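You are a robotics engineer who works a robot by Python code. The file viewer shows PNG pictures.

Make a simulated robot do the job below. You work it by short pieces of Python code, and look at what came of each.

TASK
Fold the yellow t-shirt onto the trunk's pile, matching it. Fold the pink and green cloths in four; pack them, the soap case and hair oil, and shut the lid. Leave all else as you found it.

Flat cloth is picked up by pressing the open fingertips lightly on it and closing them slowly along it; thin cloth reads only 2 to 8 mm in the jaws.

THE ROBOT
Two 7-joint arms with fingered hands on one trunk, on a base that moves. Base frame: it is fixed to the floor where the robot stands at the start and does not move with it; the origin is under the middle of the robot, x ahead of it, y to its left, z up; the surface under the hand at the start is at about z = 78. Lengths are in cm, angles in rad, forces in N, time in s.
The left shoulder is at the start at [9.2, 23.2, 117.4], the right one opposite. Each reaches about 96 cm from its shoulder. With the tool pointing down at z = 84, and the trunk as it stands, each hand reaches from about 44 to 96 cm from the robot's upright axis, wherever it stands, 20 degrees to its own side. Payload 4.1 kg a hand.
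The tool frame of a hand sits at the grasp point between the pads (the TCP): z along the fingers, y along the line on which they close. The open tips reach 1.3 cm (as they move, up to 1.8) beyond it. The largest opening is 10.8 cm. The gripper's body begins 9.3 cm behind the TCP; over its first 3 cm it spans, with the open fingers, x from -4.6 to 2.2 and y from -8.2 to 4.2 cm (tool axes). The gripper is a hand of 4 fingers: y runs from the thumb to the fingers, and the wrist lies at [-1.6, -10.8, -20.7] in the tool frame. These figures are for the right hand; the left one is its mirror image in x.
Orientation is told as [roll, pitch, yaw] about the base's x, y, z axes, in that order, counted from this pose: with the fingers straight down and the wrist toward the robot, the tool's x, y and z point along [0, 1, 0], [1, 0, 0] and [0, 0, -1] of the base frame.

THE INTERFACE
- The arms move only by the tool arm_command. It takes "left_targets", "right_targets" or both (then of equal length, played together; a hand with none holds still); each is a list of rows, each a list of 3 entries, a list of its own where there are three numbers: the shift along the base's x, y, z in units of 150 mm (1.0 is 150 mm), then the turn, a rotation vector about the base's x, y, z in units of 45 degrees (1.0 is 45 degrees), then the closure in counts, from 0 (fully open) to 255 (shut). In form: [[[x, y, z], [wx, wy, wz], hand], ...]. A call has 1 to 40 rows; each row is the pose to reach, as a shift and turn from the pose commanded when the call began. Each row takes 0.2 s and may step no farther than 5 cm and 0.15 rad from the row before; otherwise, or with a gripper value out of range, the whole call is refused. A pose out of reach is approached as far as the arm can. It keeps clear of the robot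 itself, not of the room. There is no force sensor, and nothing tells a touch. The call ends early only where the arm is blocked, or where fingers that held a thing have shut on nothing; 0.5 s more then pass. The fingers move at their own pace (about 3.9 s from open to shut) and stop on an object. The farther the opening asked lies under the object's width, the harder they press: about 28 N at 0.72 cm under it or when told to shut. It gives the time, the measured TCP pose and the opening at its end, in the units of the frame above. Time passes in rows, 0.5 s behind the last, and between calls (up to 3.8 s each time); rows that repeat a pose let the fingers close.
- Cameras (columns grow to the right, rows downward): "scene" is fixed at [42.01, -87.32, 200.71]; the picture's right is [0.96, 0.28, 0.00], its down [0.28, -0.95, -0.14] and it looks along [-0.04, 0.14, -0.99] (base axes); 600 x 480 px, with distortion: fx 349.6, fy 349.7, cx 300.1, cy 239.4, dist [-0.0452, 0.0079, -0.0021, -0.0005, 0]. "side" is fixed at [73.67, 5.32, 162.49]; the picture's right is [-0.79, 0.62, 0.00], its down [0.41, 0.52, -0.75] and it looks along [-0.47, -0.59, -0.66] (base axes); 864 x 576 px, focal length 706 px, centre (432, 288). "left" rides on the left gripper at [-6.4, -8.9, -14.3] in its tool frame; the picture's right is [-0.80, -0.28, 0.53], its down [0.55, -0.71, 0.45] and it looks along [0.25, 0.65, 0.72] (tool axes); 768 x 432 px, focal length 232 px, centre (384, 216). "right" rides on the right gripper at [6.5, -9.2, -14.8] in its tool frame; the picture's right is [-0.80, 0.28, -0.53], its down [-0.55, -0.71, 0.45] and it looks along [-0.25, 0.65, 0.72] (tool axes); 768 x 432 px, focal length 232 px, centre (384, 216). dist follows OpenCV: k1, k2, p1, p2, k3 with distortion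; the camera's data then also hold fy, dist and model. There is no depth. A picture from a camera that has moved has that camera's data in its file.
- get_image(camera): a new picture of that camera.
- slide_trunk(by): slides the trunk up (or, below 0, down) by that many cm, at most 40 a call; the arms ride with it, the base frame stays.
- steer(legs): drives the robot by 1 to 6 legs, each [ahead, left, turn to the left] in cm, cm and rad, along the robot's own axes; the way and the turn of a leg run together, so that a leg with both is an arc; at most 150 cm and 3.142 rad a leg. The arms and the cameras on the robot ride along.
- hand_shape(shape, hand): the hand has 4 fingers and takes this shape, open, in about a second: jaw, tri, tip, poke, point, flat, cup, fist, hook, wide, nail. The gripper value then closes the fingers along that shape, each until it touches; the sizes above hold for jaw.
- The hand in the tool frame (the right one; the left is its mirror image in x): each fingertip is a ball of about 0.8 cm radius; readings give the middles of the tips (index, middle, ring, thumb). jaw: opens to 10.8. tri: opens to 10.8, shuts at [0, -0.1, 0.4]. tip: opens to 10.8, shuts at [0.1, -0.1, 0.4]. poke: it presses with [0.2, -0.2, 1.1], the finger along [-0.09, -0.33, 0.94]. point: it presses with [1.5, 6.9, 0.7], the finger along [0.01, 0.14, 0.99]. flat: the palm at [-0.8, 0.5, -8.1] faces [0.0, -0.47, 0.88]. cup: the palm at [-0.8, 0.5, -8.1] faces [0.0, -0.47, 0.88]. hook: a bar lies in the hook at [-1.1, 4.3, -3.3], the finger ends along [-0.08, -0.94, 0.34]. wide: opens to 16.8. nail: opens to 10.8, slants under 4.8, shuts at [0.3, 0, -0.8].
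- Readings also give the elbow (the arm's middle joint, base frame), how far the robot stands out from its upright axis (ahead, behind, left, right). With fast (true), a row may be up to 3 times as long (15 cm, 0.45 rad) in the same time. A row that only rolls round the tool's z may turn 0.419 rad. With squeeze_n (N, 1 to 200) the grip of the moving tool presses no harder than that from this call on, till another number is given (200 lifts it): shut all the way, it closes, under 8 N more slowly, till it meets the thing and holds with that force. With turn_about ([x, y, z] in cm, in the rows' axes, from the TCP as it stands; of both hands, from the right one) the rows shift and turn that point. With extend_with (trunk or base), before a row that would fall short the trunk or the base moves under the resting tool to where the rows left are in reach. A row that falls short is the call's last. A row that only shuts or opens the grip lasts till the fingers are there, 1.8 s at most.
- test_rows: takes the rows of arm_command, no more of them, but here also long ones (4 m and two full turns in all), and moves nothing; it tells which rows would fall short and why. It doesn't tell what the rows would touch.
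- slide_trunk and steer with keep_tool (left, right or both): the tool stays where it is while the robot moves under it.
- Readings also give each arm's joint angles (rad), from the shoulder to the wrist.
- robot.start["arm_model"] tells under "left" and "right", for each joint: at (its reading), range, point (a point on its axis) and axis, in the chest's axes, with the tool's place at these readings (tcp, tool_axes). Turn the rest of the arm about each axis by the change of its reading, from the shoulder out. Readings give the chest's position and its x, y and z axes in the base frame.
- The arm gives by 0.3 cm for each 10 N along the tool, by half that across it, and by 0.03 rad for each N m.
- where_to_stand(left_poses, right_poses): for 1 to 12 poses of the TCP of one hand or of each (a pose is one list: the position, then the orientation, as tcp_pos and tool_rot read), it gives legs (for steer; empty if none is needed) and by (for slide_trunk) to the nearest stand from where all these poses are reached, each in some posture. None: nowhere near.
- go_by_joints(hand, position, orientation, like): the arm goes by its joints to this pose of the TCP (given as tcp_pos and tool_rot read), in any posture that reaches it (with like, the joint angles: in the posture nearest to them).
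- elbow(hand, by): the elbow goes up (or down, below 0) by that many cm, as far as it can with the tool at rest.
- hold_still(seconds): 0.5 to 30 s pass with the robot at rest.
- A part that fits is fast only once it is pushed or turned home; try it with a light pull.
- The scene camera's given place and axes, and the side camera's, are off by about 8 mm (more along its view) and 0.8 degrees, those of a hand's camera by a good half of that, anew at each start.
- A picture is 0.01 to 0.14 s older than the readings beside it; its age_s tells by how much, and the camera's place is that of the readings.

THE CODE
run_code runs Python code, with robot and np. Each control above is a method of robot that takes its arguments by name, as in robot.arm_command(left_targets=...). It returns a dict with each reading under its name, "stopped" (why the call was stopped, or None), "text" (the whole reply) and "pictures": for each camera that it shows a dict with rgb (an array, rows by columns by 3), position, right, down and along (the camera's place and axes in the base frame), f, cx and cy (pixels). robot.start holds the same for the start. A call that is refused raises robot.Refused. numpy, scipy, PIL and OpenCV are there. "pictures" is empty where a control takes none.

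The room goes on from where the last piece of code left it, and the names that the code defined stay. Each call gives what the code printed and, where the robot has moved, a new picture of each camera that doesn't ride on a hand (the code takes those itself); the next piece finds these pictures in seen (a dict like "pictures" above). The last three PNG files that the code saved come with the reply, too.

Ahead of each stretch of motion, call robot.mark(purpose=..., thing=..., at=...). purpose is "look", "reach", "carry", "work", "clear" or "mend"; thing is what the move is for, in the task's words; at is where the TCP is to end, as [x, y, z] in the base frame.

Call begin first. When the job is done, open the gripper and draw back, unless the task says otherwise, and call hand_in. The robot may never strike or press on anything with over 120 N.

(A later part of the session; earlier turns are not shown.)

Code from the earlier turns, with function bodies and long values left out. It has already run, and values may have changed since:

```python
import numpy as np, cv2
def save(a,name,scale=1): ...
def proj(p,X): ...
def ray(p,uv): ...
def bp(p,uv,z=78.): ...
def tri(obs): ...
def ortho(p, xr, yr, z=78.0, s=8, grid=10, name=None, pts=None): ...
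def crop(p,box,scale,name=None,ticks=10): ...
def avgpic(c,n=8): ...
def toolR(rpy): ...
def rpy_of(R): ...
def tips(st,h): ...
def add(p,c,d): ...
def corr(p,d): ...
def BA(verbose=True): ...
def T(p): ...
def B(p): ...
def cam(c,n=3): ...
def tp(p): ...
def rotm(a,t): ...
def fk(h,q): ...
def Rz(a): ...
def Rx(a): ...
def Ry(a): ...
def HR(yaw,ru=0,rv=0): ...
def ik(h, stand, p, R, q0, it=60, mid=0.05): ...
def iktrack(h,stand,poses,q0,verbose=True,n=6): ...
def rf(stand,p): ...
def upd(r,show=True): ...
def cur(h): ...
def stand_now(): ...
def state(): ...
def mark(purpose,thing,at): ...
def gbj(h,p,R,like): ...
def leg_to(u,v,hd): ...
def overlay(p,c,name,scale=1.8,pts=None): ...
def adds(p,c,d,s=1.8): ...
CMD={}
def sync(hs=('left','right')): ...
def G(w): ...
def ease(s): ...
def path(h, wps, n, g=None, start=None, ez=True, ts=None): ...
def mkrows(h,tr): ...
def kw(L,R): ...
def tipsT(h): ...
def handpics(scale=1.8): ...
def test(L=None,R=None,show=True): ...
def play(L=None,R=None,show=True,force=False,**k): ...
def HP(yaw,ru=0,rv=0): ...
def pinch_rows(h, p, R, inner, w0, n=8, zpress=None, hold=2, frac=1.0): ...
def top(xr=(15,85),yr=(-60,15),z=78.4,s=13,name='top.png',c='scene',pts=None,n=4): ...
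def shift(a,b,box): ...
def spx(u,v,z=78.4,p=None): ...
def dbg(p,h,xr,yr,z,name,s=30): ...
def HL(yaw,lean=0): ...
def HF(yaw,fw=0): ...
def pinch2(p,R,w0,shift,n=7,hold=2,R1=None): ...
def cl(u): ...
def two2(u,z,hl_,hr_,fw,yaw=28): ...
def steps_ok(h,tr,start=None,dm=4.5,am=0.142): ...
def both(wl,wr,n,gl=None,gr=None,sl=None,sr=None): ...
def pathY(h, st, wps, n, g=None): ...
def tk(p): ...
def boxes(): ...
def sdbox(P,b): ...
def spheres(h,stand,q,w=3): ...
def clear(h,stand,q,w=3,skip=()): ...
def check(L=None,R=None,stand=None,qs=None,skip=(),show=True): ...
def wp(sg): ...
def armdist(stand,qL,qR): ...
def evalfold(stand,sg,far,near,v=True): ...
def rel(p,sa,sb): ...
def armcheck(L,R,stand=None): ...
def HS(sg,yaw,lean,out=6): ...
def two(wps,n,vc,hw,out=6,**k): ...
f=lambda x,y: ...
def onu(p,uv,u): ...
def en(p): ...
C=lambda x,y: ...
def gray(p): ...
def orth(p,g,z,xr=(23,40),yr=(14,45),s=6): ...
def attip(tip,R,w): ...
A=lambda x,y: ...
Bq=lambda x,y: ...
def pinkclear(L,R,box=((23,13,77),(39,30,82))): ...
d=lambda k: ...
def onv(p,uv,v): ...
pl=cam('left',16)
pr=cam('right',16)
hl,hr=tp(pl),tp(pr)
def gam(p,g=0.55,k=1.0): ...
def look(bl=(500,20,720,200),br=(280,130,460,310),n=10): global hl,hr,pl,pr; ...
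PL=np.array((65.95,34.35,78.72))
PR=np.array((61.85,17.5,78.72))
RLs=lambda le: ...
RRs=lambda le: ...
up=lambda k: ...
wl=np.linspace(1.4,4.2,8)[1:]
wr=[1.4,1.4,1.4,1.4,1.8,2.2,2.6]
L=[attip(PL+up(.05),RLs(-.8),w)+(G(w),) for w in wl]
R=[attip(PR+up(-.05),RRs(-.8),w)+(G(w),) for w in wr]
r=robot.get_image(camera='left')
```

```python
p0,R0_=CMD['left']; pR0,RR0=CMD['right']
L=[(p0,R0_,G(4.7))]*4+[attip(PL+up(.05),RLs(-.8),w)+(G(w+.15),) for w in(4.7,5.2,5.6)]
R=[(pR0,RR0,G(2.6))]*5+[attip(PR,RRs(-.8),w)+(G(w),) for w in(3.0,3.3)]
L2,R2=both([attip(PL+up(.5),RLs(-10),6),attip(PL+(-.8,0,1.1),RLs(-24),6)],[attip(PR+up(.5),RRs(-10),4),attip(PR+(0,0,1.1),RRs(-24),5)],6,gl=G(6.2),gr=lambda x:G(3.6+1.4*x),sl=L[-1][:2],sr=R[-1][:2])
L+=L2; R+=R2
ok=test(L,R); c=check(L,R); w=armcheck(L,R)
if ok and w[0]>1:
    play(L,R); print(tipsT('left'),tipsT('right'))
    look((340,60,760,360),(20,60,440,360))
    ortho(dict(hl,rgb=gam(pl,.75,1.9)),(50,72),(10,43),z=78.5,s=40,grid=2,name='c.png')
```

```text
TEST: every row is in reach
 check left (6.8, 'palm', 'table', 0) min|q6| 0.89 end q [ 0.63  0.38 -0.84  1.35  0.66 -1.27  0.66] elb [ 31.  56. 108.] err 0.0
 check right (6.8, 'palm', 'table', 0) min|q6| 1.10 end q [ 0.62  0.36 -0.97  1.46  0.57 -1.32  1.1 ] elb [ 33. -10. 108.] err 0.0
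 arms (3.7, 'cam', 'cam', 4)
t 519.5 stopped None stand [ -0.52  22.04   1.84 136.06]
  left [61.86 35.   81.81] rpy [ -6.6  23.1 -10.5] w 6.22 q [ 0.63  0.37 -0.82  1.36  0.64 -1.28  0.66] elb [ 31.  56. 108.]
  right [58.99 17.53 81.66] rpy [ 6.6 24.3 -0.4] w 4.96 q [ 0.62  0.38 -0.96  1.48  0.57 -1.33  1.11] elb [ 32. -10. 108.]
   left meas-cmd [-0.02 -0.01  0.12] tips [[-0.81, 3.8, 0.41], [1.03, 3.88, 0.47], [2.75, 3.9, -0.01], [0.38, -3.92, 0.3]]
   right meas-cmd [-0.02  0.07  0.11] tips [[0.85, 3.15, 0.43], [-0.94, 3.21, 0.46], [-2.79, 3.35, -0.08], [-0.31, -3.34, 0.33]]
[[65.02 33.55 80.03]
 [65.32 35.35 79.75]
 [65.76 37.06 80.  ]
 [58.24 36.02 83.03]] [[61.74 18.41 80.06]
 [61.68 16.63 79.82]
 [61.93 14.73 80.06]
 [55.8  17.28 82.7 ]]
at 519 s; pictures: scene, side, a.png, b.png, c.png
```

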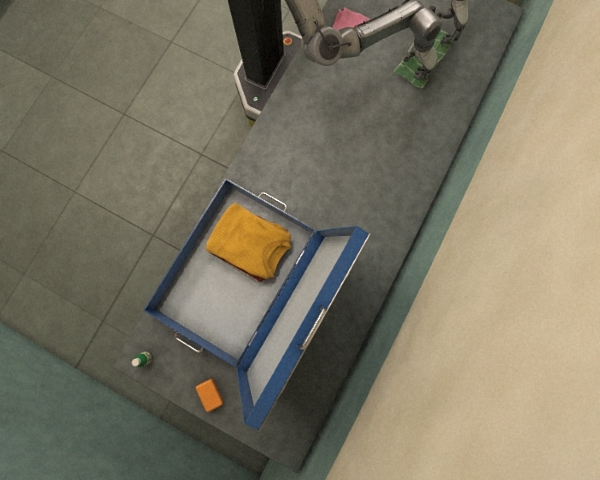

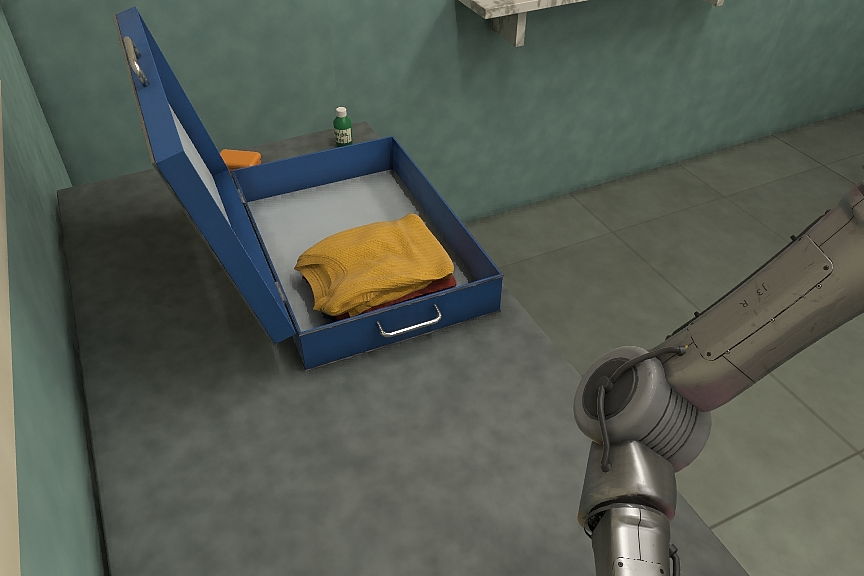

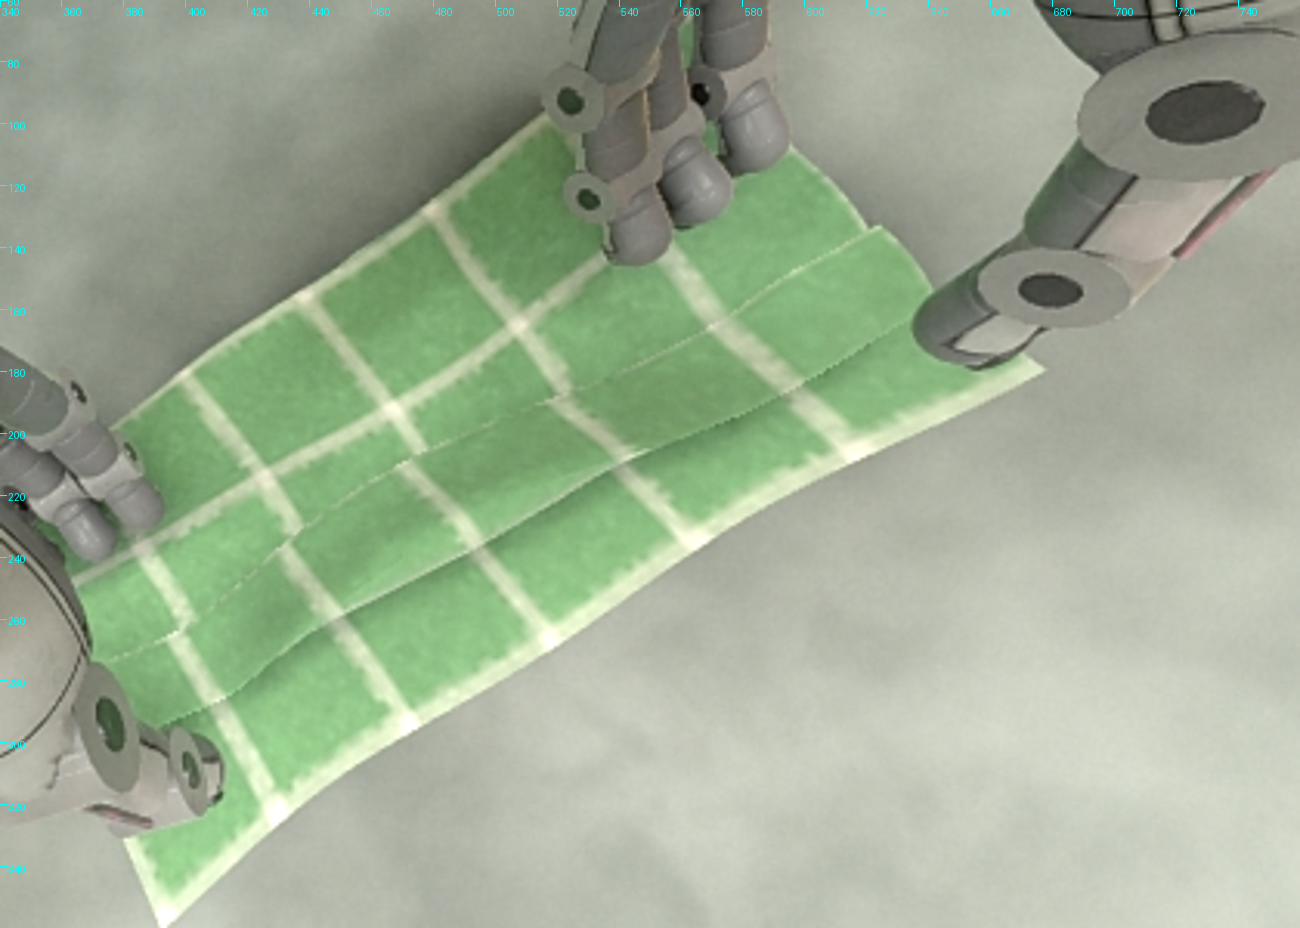

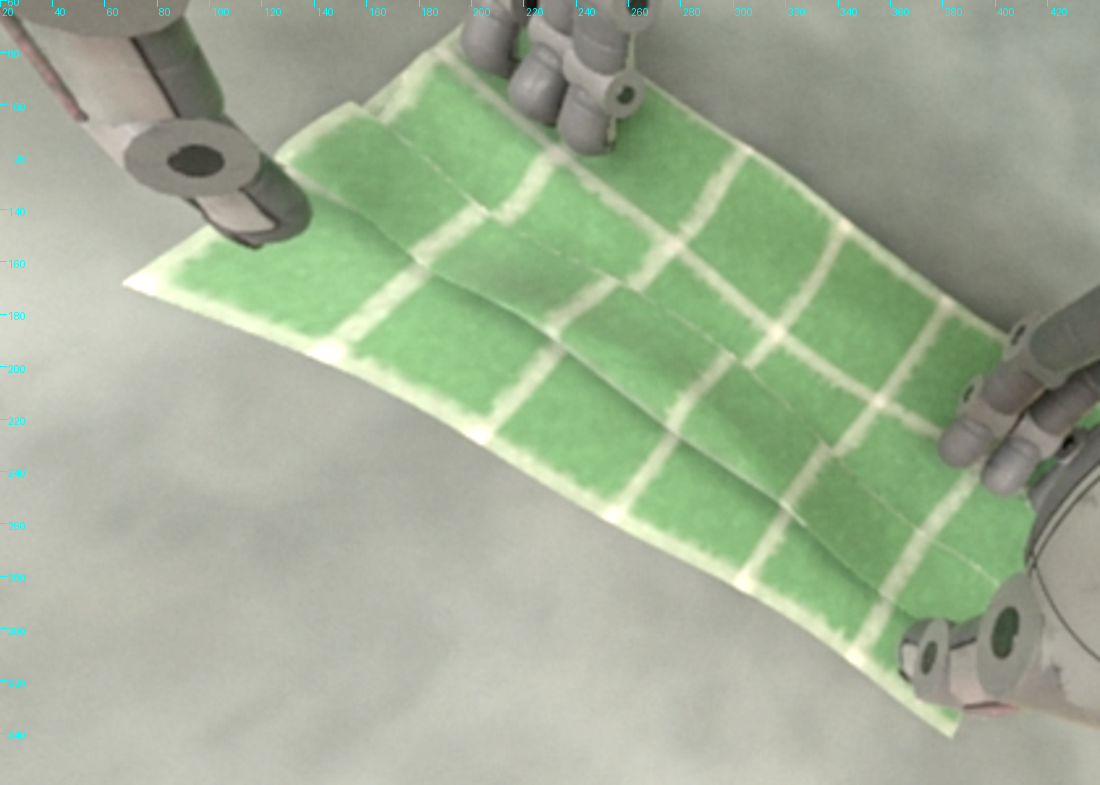

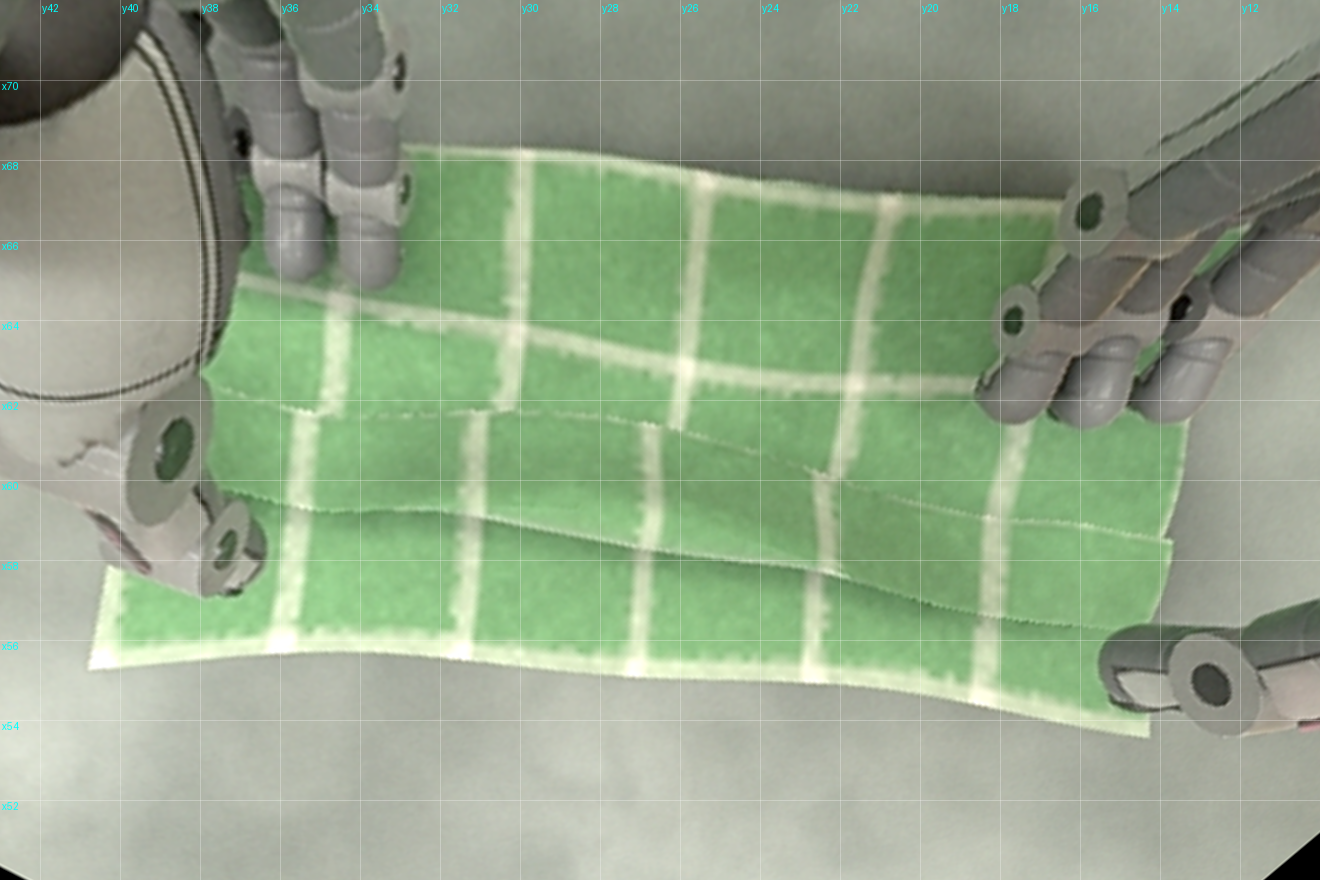

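```python
Aa=lambda x,y:(340+x*420/1300,60+y*420/1300); Bb=lambda x,y:(20+x*420/1100,60+y*420/1100)
prs={'S5 X':((143,545),(556,160)),'S5 edge':((175,632),(478,208)),'S5 nose':((212,700),(418,263)),'S5 bot':((277,808),(328,350)),
'S4 X':((263,478),(678,244)),'S4 edge':((285,543),(610,278)),'S4 nose':((335,614),(552,332)),'S4 bot':((407,720),(485,435)),
'S3 X':((394,410),(778,332)),'S3 edge':((407,462),(728,353)),'S3 nose':((472,550),(672,426)),'S3 bot':((549,638),(614,513)),
'S2 X':((517,325),(880,402)),'S2 edge':((553,400),(825,447)),'S2 nose':((622,460),(786,505)),'S2 bot':((693,540),(745,580)),
'S1 edge':((715,327),(925,535)),'S1 nose':((790,390),(888,597)),'S1 bot':((852,450),(856,652))}
for k,(a,b) in prs.items():
    X,e=tri([(hl,Aa(*a)),(hr,Bb(*b))]); print(k,X.round(2),np.round(e,2))
```

```text
S5 X [64.59 34.52 77.92] [0.1 0.1]
S5 edge [61.79 35.38 77.9 ] [0.01 0.01]
S5 nose [59.44 35.75 77.72] [0.05 0.05]
S5 bot [55.95 36.08 77.67] [0.01 0.01]
S4 X [64.07 30.06 77.48] [0.1 0.1]
S4 edge [61.78 30.89 78.18] [0. 0.]
S4 nose [59.26 31.08 78.73] [0.05 0.05]
S4 bot [55.69 31.48 77.17] [0.02 0.02]
S3 X [63.05 25.59 77.52] [0.08 0.08]
S3 edge [61.43 26.53 78.11] [0.04 0.04]
S3 nose [58.4  26.85 77.77] [0.11 0.11]
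S3 bot [55.25 26.93 77.47] [0.05 0.05]
S2 X [62.66 21.19 77.46] [0.04 0.04]
S2 edge [60.24 22.15 77.56] [0.03 0.03]
S2 nose [57.82 22.36 78.31] [0.06 0.06]
S2 bot [55.09 22.32 77.45] [0.08 0.08]
S1 edge [59.11 17.41 77.08] [0.09 0.09]
S1 nose [56.61 17.74 77.55] [0.07 0.07]
S1 bot [54.55 17.89 77.44] [0.08 0.08]
at 519 s; pictures: none, as the robot has not moved
```

```python
PL=np.array((64.55,32.85,78.7)); PR=np.array((62.45,19.75,78.68))
RLs=lambda le:HS(1,8,le,9); RRs=lambda le:HS(-1,-1,le,9)
mark('mend','green cloth: roll the folded-back edge out',attip(PR,RRs(0),7)[0])
L,R=both([attip(PL+(.2,.3,2.0),RLs(-8),2.4),attip(PL+up(1.3),RLs(-2),1.4),attip(PL,RLs(-1.5),1.4)],
         [attip(PR+(0,-.4,2.0),RRs(-8),2.0),attip(PR+up(1.3),RRs(-2),1.4),attip(PR,RRs(-1.5),1.4)],13,gl=G(1.4),gr=G(1.4))
for w in np.linspace(1.4,7.0,14)[1:]:
    le=-np.degrees(.08/(w+1.6)); wa=max(1.4,w-.35)
    L.append(attip(PL,RLs(le),wa)+(G(w),)); R.append(attip(PR,RRs(le),wa)+(G(w),))
L2,R2=both([attip(PL+up(.4),RLs(-6),7.3),attip(PL+(-.3,0,1.4),RLs(-16),7.5)],[attip(PR+up(.4),RRs(-6),7.3),attip(PR+(-.3,0,1.4),RRs(-16),7.5)],5,gl=G(7.6),gr=G(7.6),sl=L[-1][:2],sr=R[-1][:2])
L+=L2; R+=R2
ok=test(L,R); c=check(L,R); w=armcheck(L,R); pc=pinkclear(L,R); print(len(L))
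if ok and w[0]>1 and pc>0:
    play(L,R); print(tipsT('left'),tipsT('right'))
    look((340,60,760,360),(20,60,440,360))
    ortho(dict(hl,rgb=gam(pl,.75,1.9)),(50,72),(10,43),z=78.3,s=40,grid=2,name='c.png')
```

```text
TEST: every row is in reach
 check left (6.5, 'palm', 'table', 24) min|q6| 0.87 end q [ 0.5   0.41 -0.83  1.51  0.51 -1.16  0.74] elb [ 27.  58. 106.] err 0.0
 check right (6.6, 'palm', 'table', 13) min|q6| 1.02 end q [ 0.55  0.37 -1.    1.56  0.39 -1.24  1.17] elb [ 30. -11. 106.] err 0.0
 arms (1.7, 'cam', 'cam', 10)
 pink {'left': (11.7, 'wrist', 25), 'right': (8.8, 'wrist', 25)}
31
t 526.0 stopped None stand [ -0.53  22.05   1.84 136.1 ]
  left [60.03 33.72 81.64] rpy [ -9.1  14.4 -10.3] w 7.73 q [ 0.5   0.4  -0.82  1.52  0.49 -1.17  0.74] elb [ 26.  58. 106.]
  right [57.93 19.65 81.79] rpy [ 9.6 16.1  1.4] w 7.75 q [ 0.54  0.38 -0.99  1.57  0.39 -1.24  1.18] elb [ 30. -11. 106.]
   left meas-cmd [-0.01  0.03 -0.  ] tips [[-0.89, 4.5, 0.3], [1.0, 4.6, 0.39], [2.77, 4.6, -0.01], [0.49, -4.62, 0.25]]
   right meas-cmd [0.03 0.08 0.06] tips [[0.97, 4.49, 0.41], [-1.07, 4.65, 0.42], [-2.75, 4.61, -0.01], [-0.56, -4.63, 0.37]]
[[64.11 32.04 80.37]
 [64.44 33.86 79.97]
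 [64.8  35.64 80.08]
 [55.62 34.97 82.47]] [[62.15 20.77 80.31]
 [62.25 18.77 79.93]
 [62.29 17.04 80.08]
 [53.36 19.05 82.63]]
at 526 s; pictures: scene, side, a.png, b.png, c.png
```

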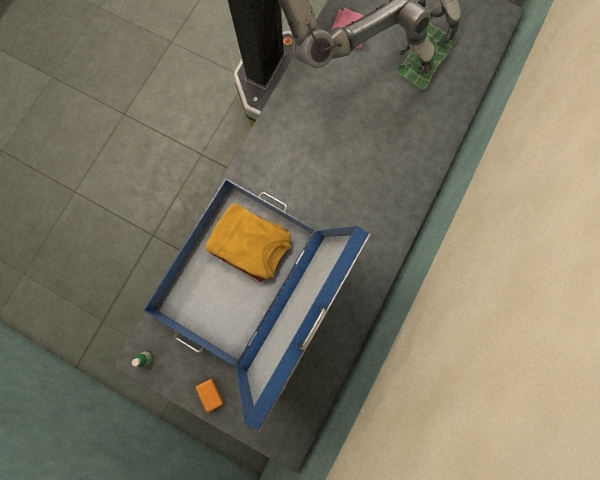

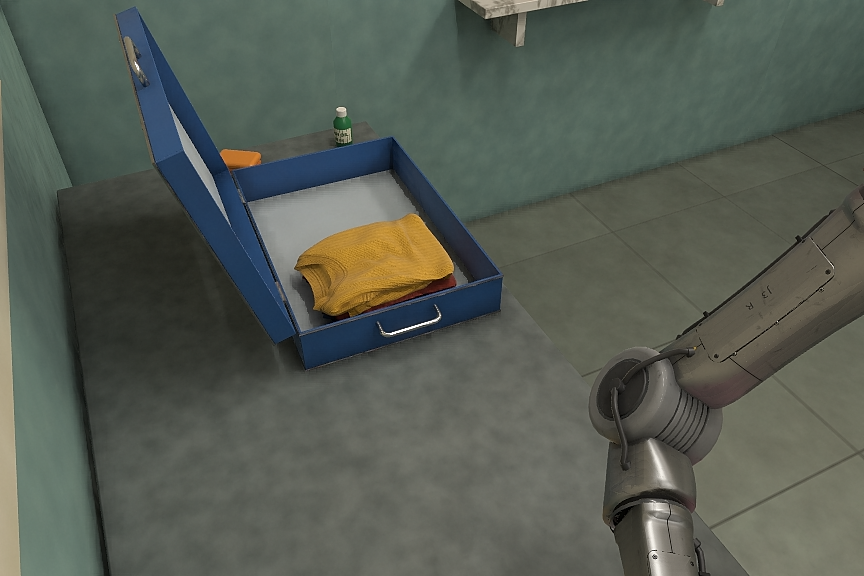

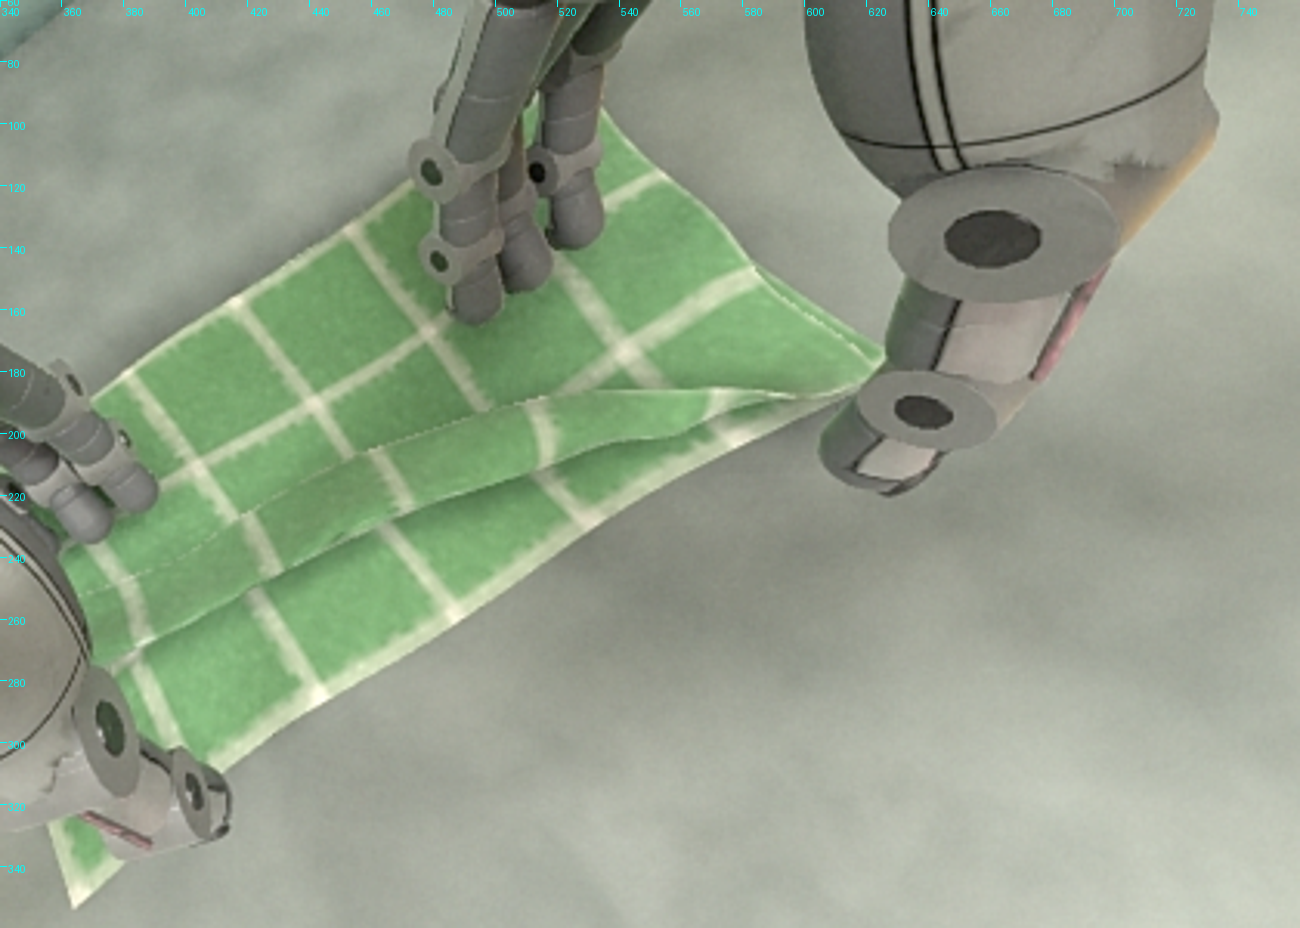

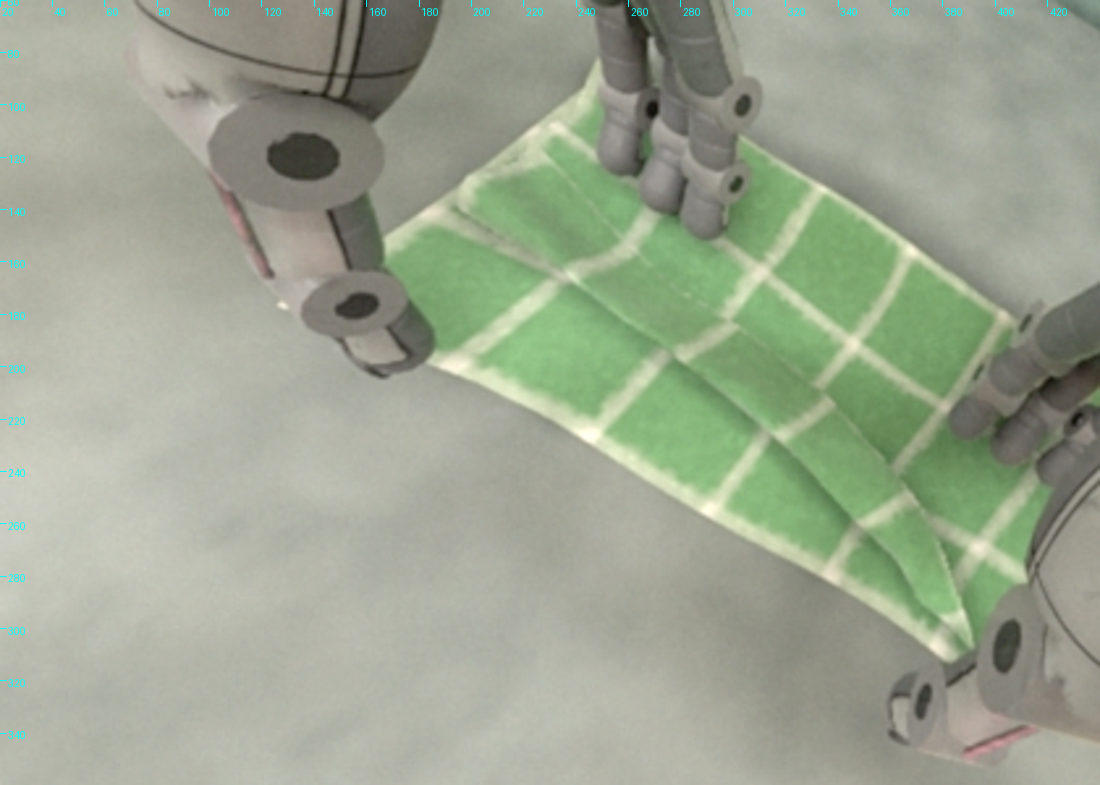

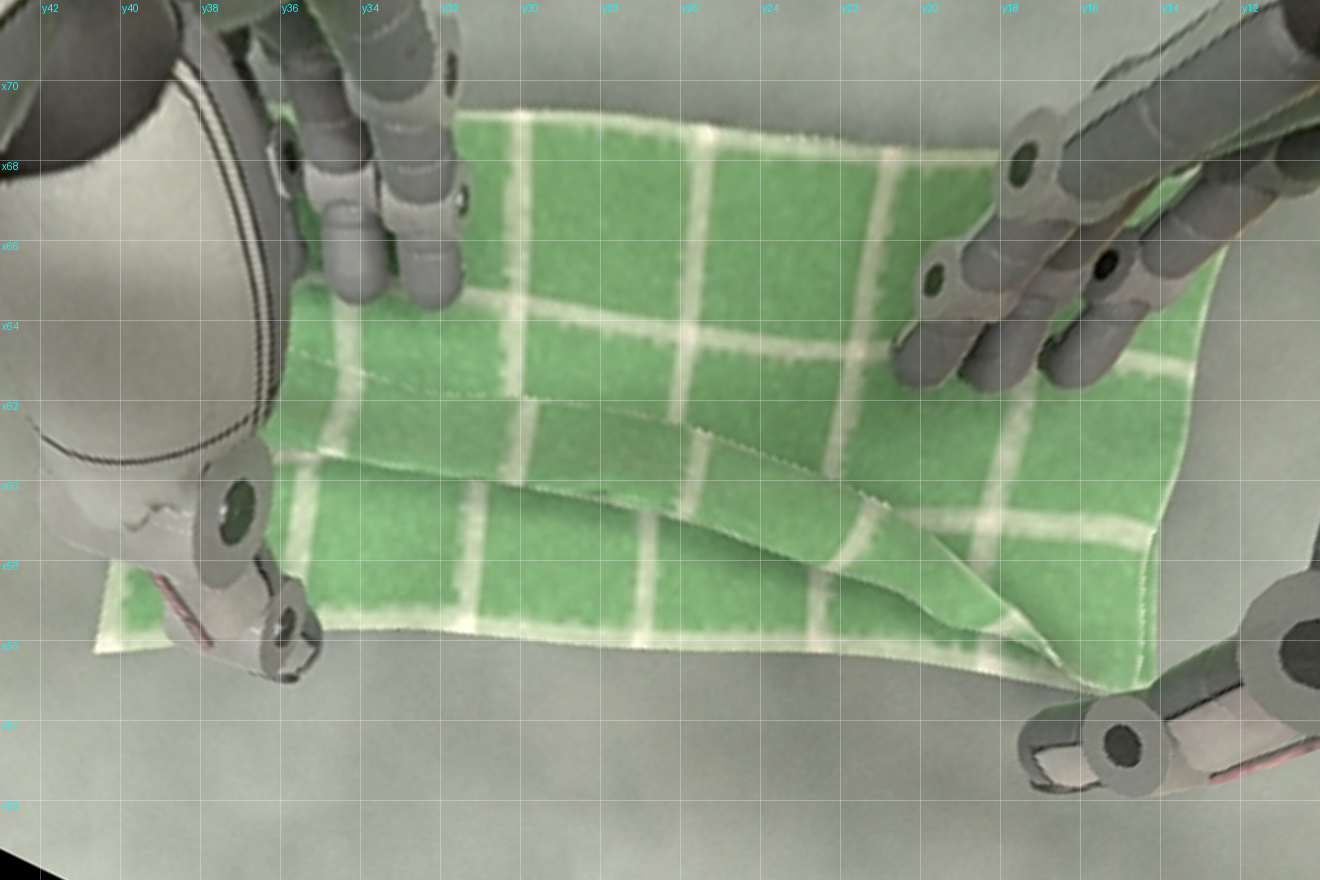

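```python
crop(gam(pr,.75,2.2),(170,95,330,225),8,'a.png',ticks=20)
crop(gam(pl,.75,1.9),(360,150,640,290),4.8,'b.png',ticks=20)
ortho(dict(hr,rgb=gam(pr,.75,2.2)),(50,72),(10,43),z=78.3,s=40,grid=2,name='c.png')
prs={'S5 edge':((127,582),(636,250)),'S5 nose':((142,648),(570,274)),
'S4 X':((197,468),(764,271)),'S4 edge':((248,514),(736,324)),'S4 nose':((274,577),(678,358)),'S4 bot':((318,695),(594,435)),
'S3 X':((315,402),(855,346)),'S3 edge':((374,450),(830,402)),'S3 nose':((405,511),(779,438)),'S3 bot':((453,613),(712,510)),
'S2 X':((430,332),(946,410)),'S2 edge':((534,401),(906,495)),'S2 nose':((545,462),(863,526)),'S2 bot':((587,520),(832,575)),
'S1 X2':((628,350),(980,550)),'S1 edge':((720,390),(960,612)),'S1 bot':((733,440),(950,650))}
for k,(a,b) in prs.items():
    X,e=tri([(hl,Aa(*a)),(hr,Bb(*b))]); print(k,X.round(2),np.round(e,2))
```

```text
S5 edge [63.3  34.38 76.83] [0.06 0.06]
S5 nose [60.78 34.95 77.98] [0.08 0.08]
S4 X [65.01 30.03 77.17] [0.09 0.09]
S4 edge [62.42 29.65 77.33] [0.06 0.06]
S4 nose [59.91 30.28 78.3 ] [0.03 0.03]
S4 bot [56.6  31.41 76.87] [0.02 0.02]
S3 X [64.19 25.48 77.15] [0. 0.]
S3 edge [61.54 25.19 77.27] [0.02 0.02]
S3 nose [59.16 25.99 78.15] [0.01 0.01]
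S3 bot [56.18 26.76 76.95] [0. 0.]
S2 X [63.69 21.07 77.11] [0. 0.]
S2 edge [59.38 21.18 78.55] [0.01 0.01]
S2 nose [57.93 21.96 77.72] [0.02 0.02]
S2 bot [56.06 22.08 76.93] [0. 0.]
S1 X2 [59.22 17.58 77.26] [0.01 0.01]
S1 edge [56.59 17.85 78.86] [0.04 0.04]
S1 bot [55.68 16.58 75.12] [0.09 0.09]
at 526 s; pictures: a.png, b.png, c.png
```

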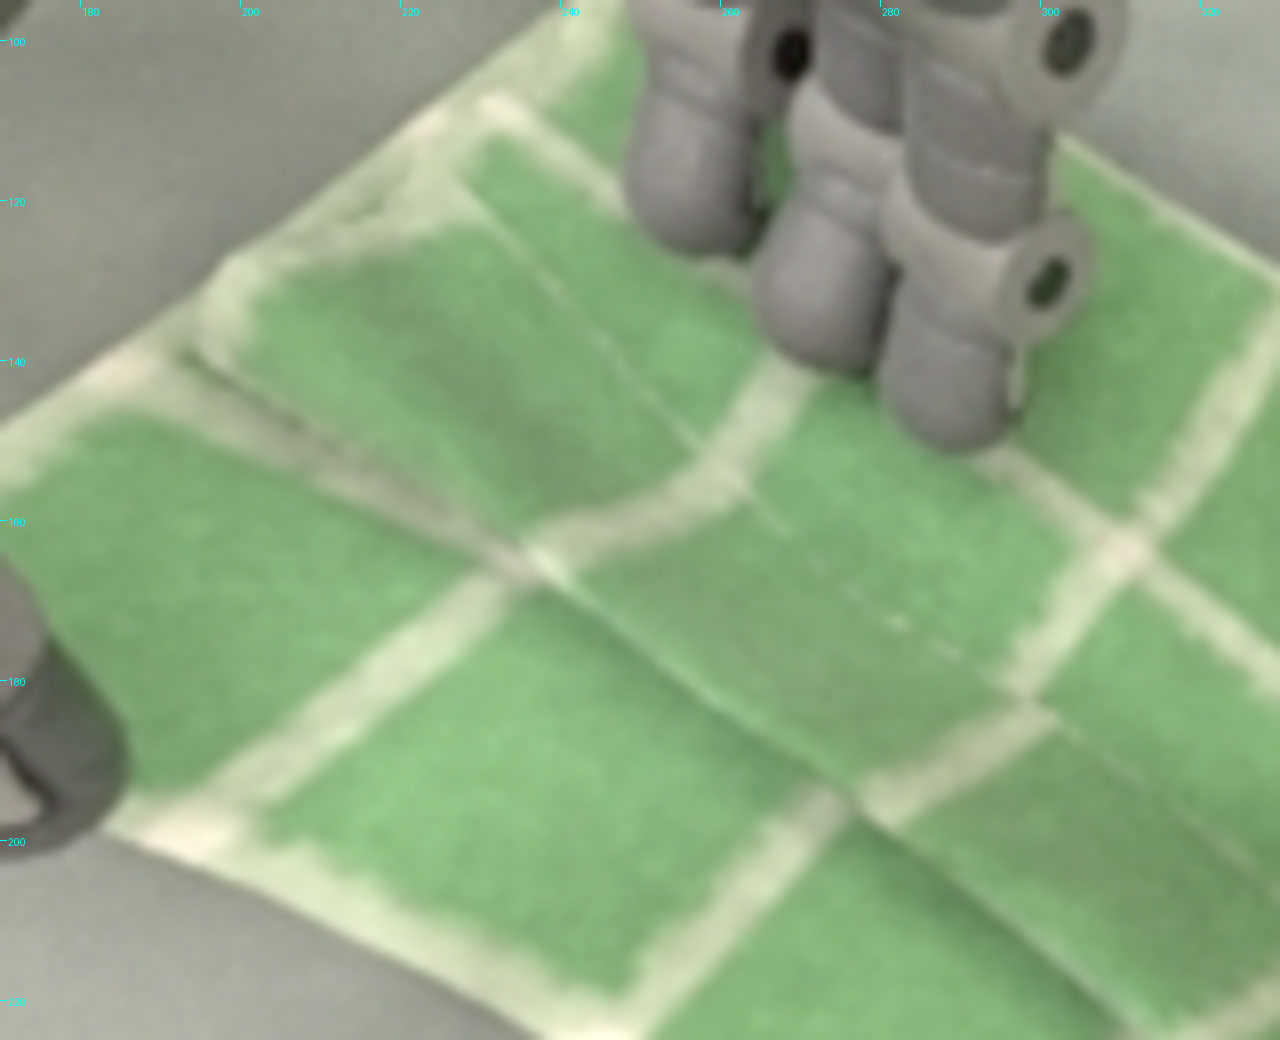

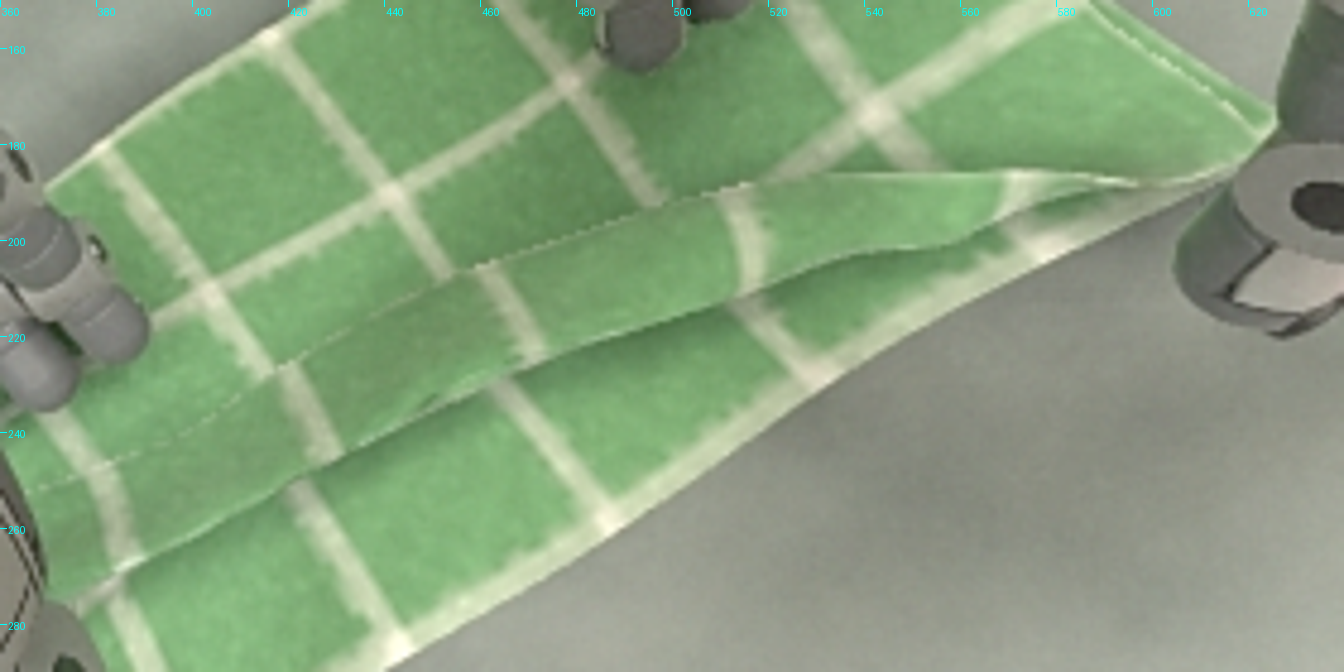

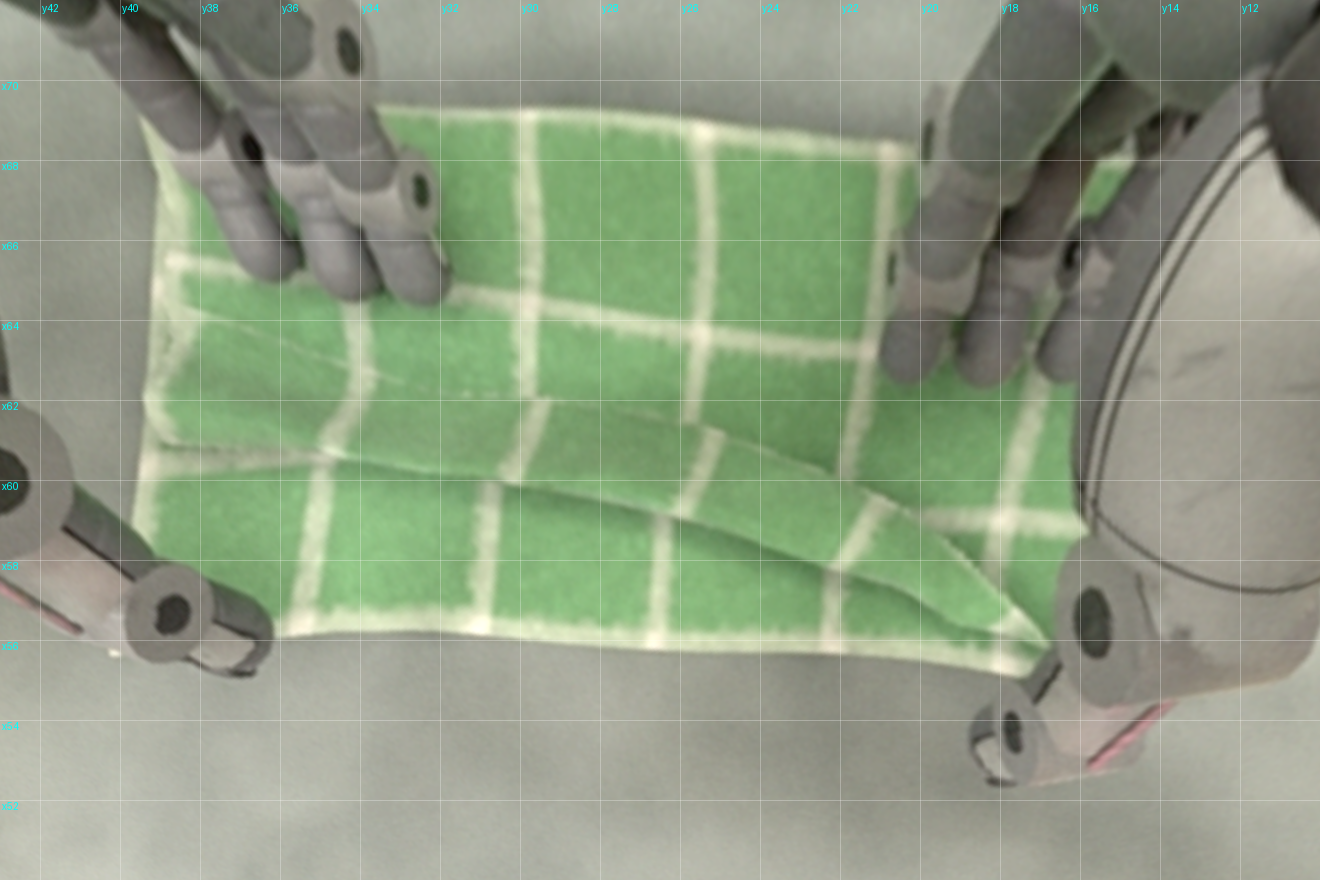

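```python
def atix(tip,R,w,sg=-1): return (np.array(tip,float)-R@np.array((-sg*.85,w/2+.8,.42)),R)
RZ=HL(-20,-20)
mark('mend','green cloth: run a finger along inside the curled edge',atix((59.4,25.5,79.2),RZ,7)[0])
L,R=both([((58.5,39,84),HS(1,14,-10,5)),((57,45.5,85),HL(-22,-6))],[atix((60.6,18.2,80.9),Rx(4)@HL(-8,-18),7),atix((58.9,17.3,79.7),HL(-17,-20),7),atix((58.4,18.3,79.2),RZ,7)],10,gl=G(7.6),gr=G(7))
_,R2=both(None,[atix((58.6,21.5,79.2),RZ,7),atix((59.4,25.5,79.2),RZ,7)],10,gr=G(7),sr=R[-1][:2])
R+=R2; L+=[L[-1]]*len(R2)
ok=test(L,R); c=check(L,R); w=armcheck(L,R); pc=pinkclear(L,R); print(len(L))
if ok and w[0]>1 and pc>0:
    play(L,R); print(tipsT('right'))
    look((340,60,700,320),(180,100,520,360))
    ortho(dict(hl,rgb=gam(pl,.75,1.9)),(50,72),(10,43),z=78.3,s=40,grid=2,name='c.png')
```

```text
TEST: every row is in reach
 check left (9.4, 'palm', 'table', 0) min|q6| 1.04 end q [ 0.37  0.71 -0.81  1.8   0.5  -1.04  0.52] elb [ 21.  69. 109.] err 0.0
 check right (8.6, 'palm', 'table', 9) min|q6| 1.26 end q [ 0.61  0.14 -1.04  1.38  0.29 -1.53  1.51] elb [ 31.  -1. 106.] err 0.0
 arms (2.9, 'cam', 'cam', 0)
 pink {'left': (16.2, 'thumb', 0), 'right': (10.7, 'thumb', 9)}
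20
t 530.8 stopped None stand [ -0.52  22.04   1.84 136.09]
  left [56.99 45.55 84.99] rpy [ -0.2   5.6 -22. ] w 7.71 q [ 0.38  0.71 -0.81  1.81  0.49 -1.04  0.52] elb [ 21.  69. 109.]
  right [55.4  26.03 81.12] rpy [ -0.3  20.  -19.8] w 7.14 q [ 0.6   0.15 -1.03  1.41  0.29 -1.54  1.5 ] elb [ 31.  -1. 105.]
   left meas-cmd [-0.01  0.05 -0.01] tips [[-0.89, 4.5, 0.3], [1.0, 4.6, 0.39], [2.77, 4.6, -0.01], [0.49, -4.62, 0.25]]
   right meas-cmd [-0.05  0.    0.05] tips [[0.91, 4.35, 0.37], [-0.99, 4.3, 0.37], [-2.75, 4.41, -0.04], [-0.5, -4.33, 0.28]]
[[59.43 25.55 79.28]
 [58.74 23.77 79.31]
 [58.38 22.04 79.66]
 [51.31 26.97 82.34]]
at 531 s; pictures: scene, side, a.png, b.png, c.png
```

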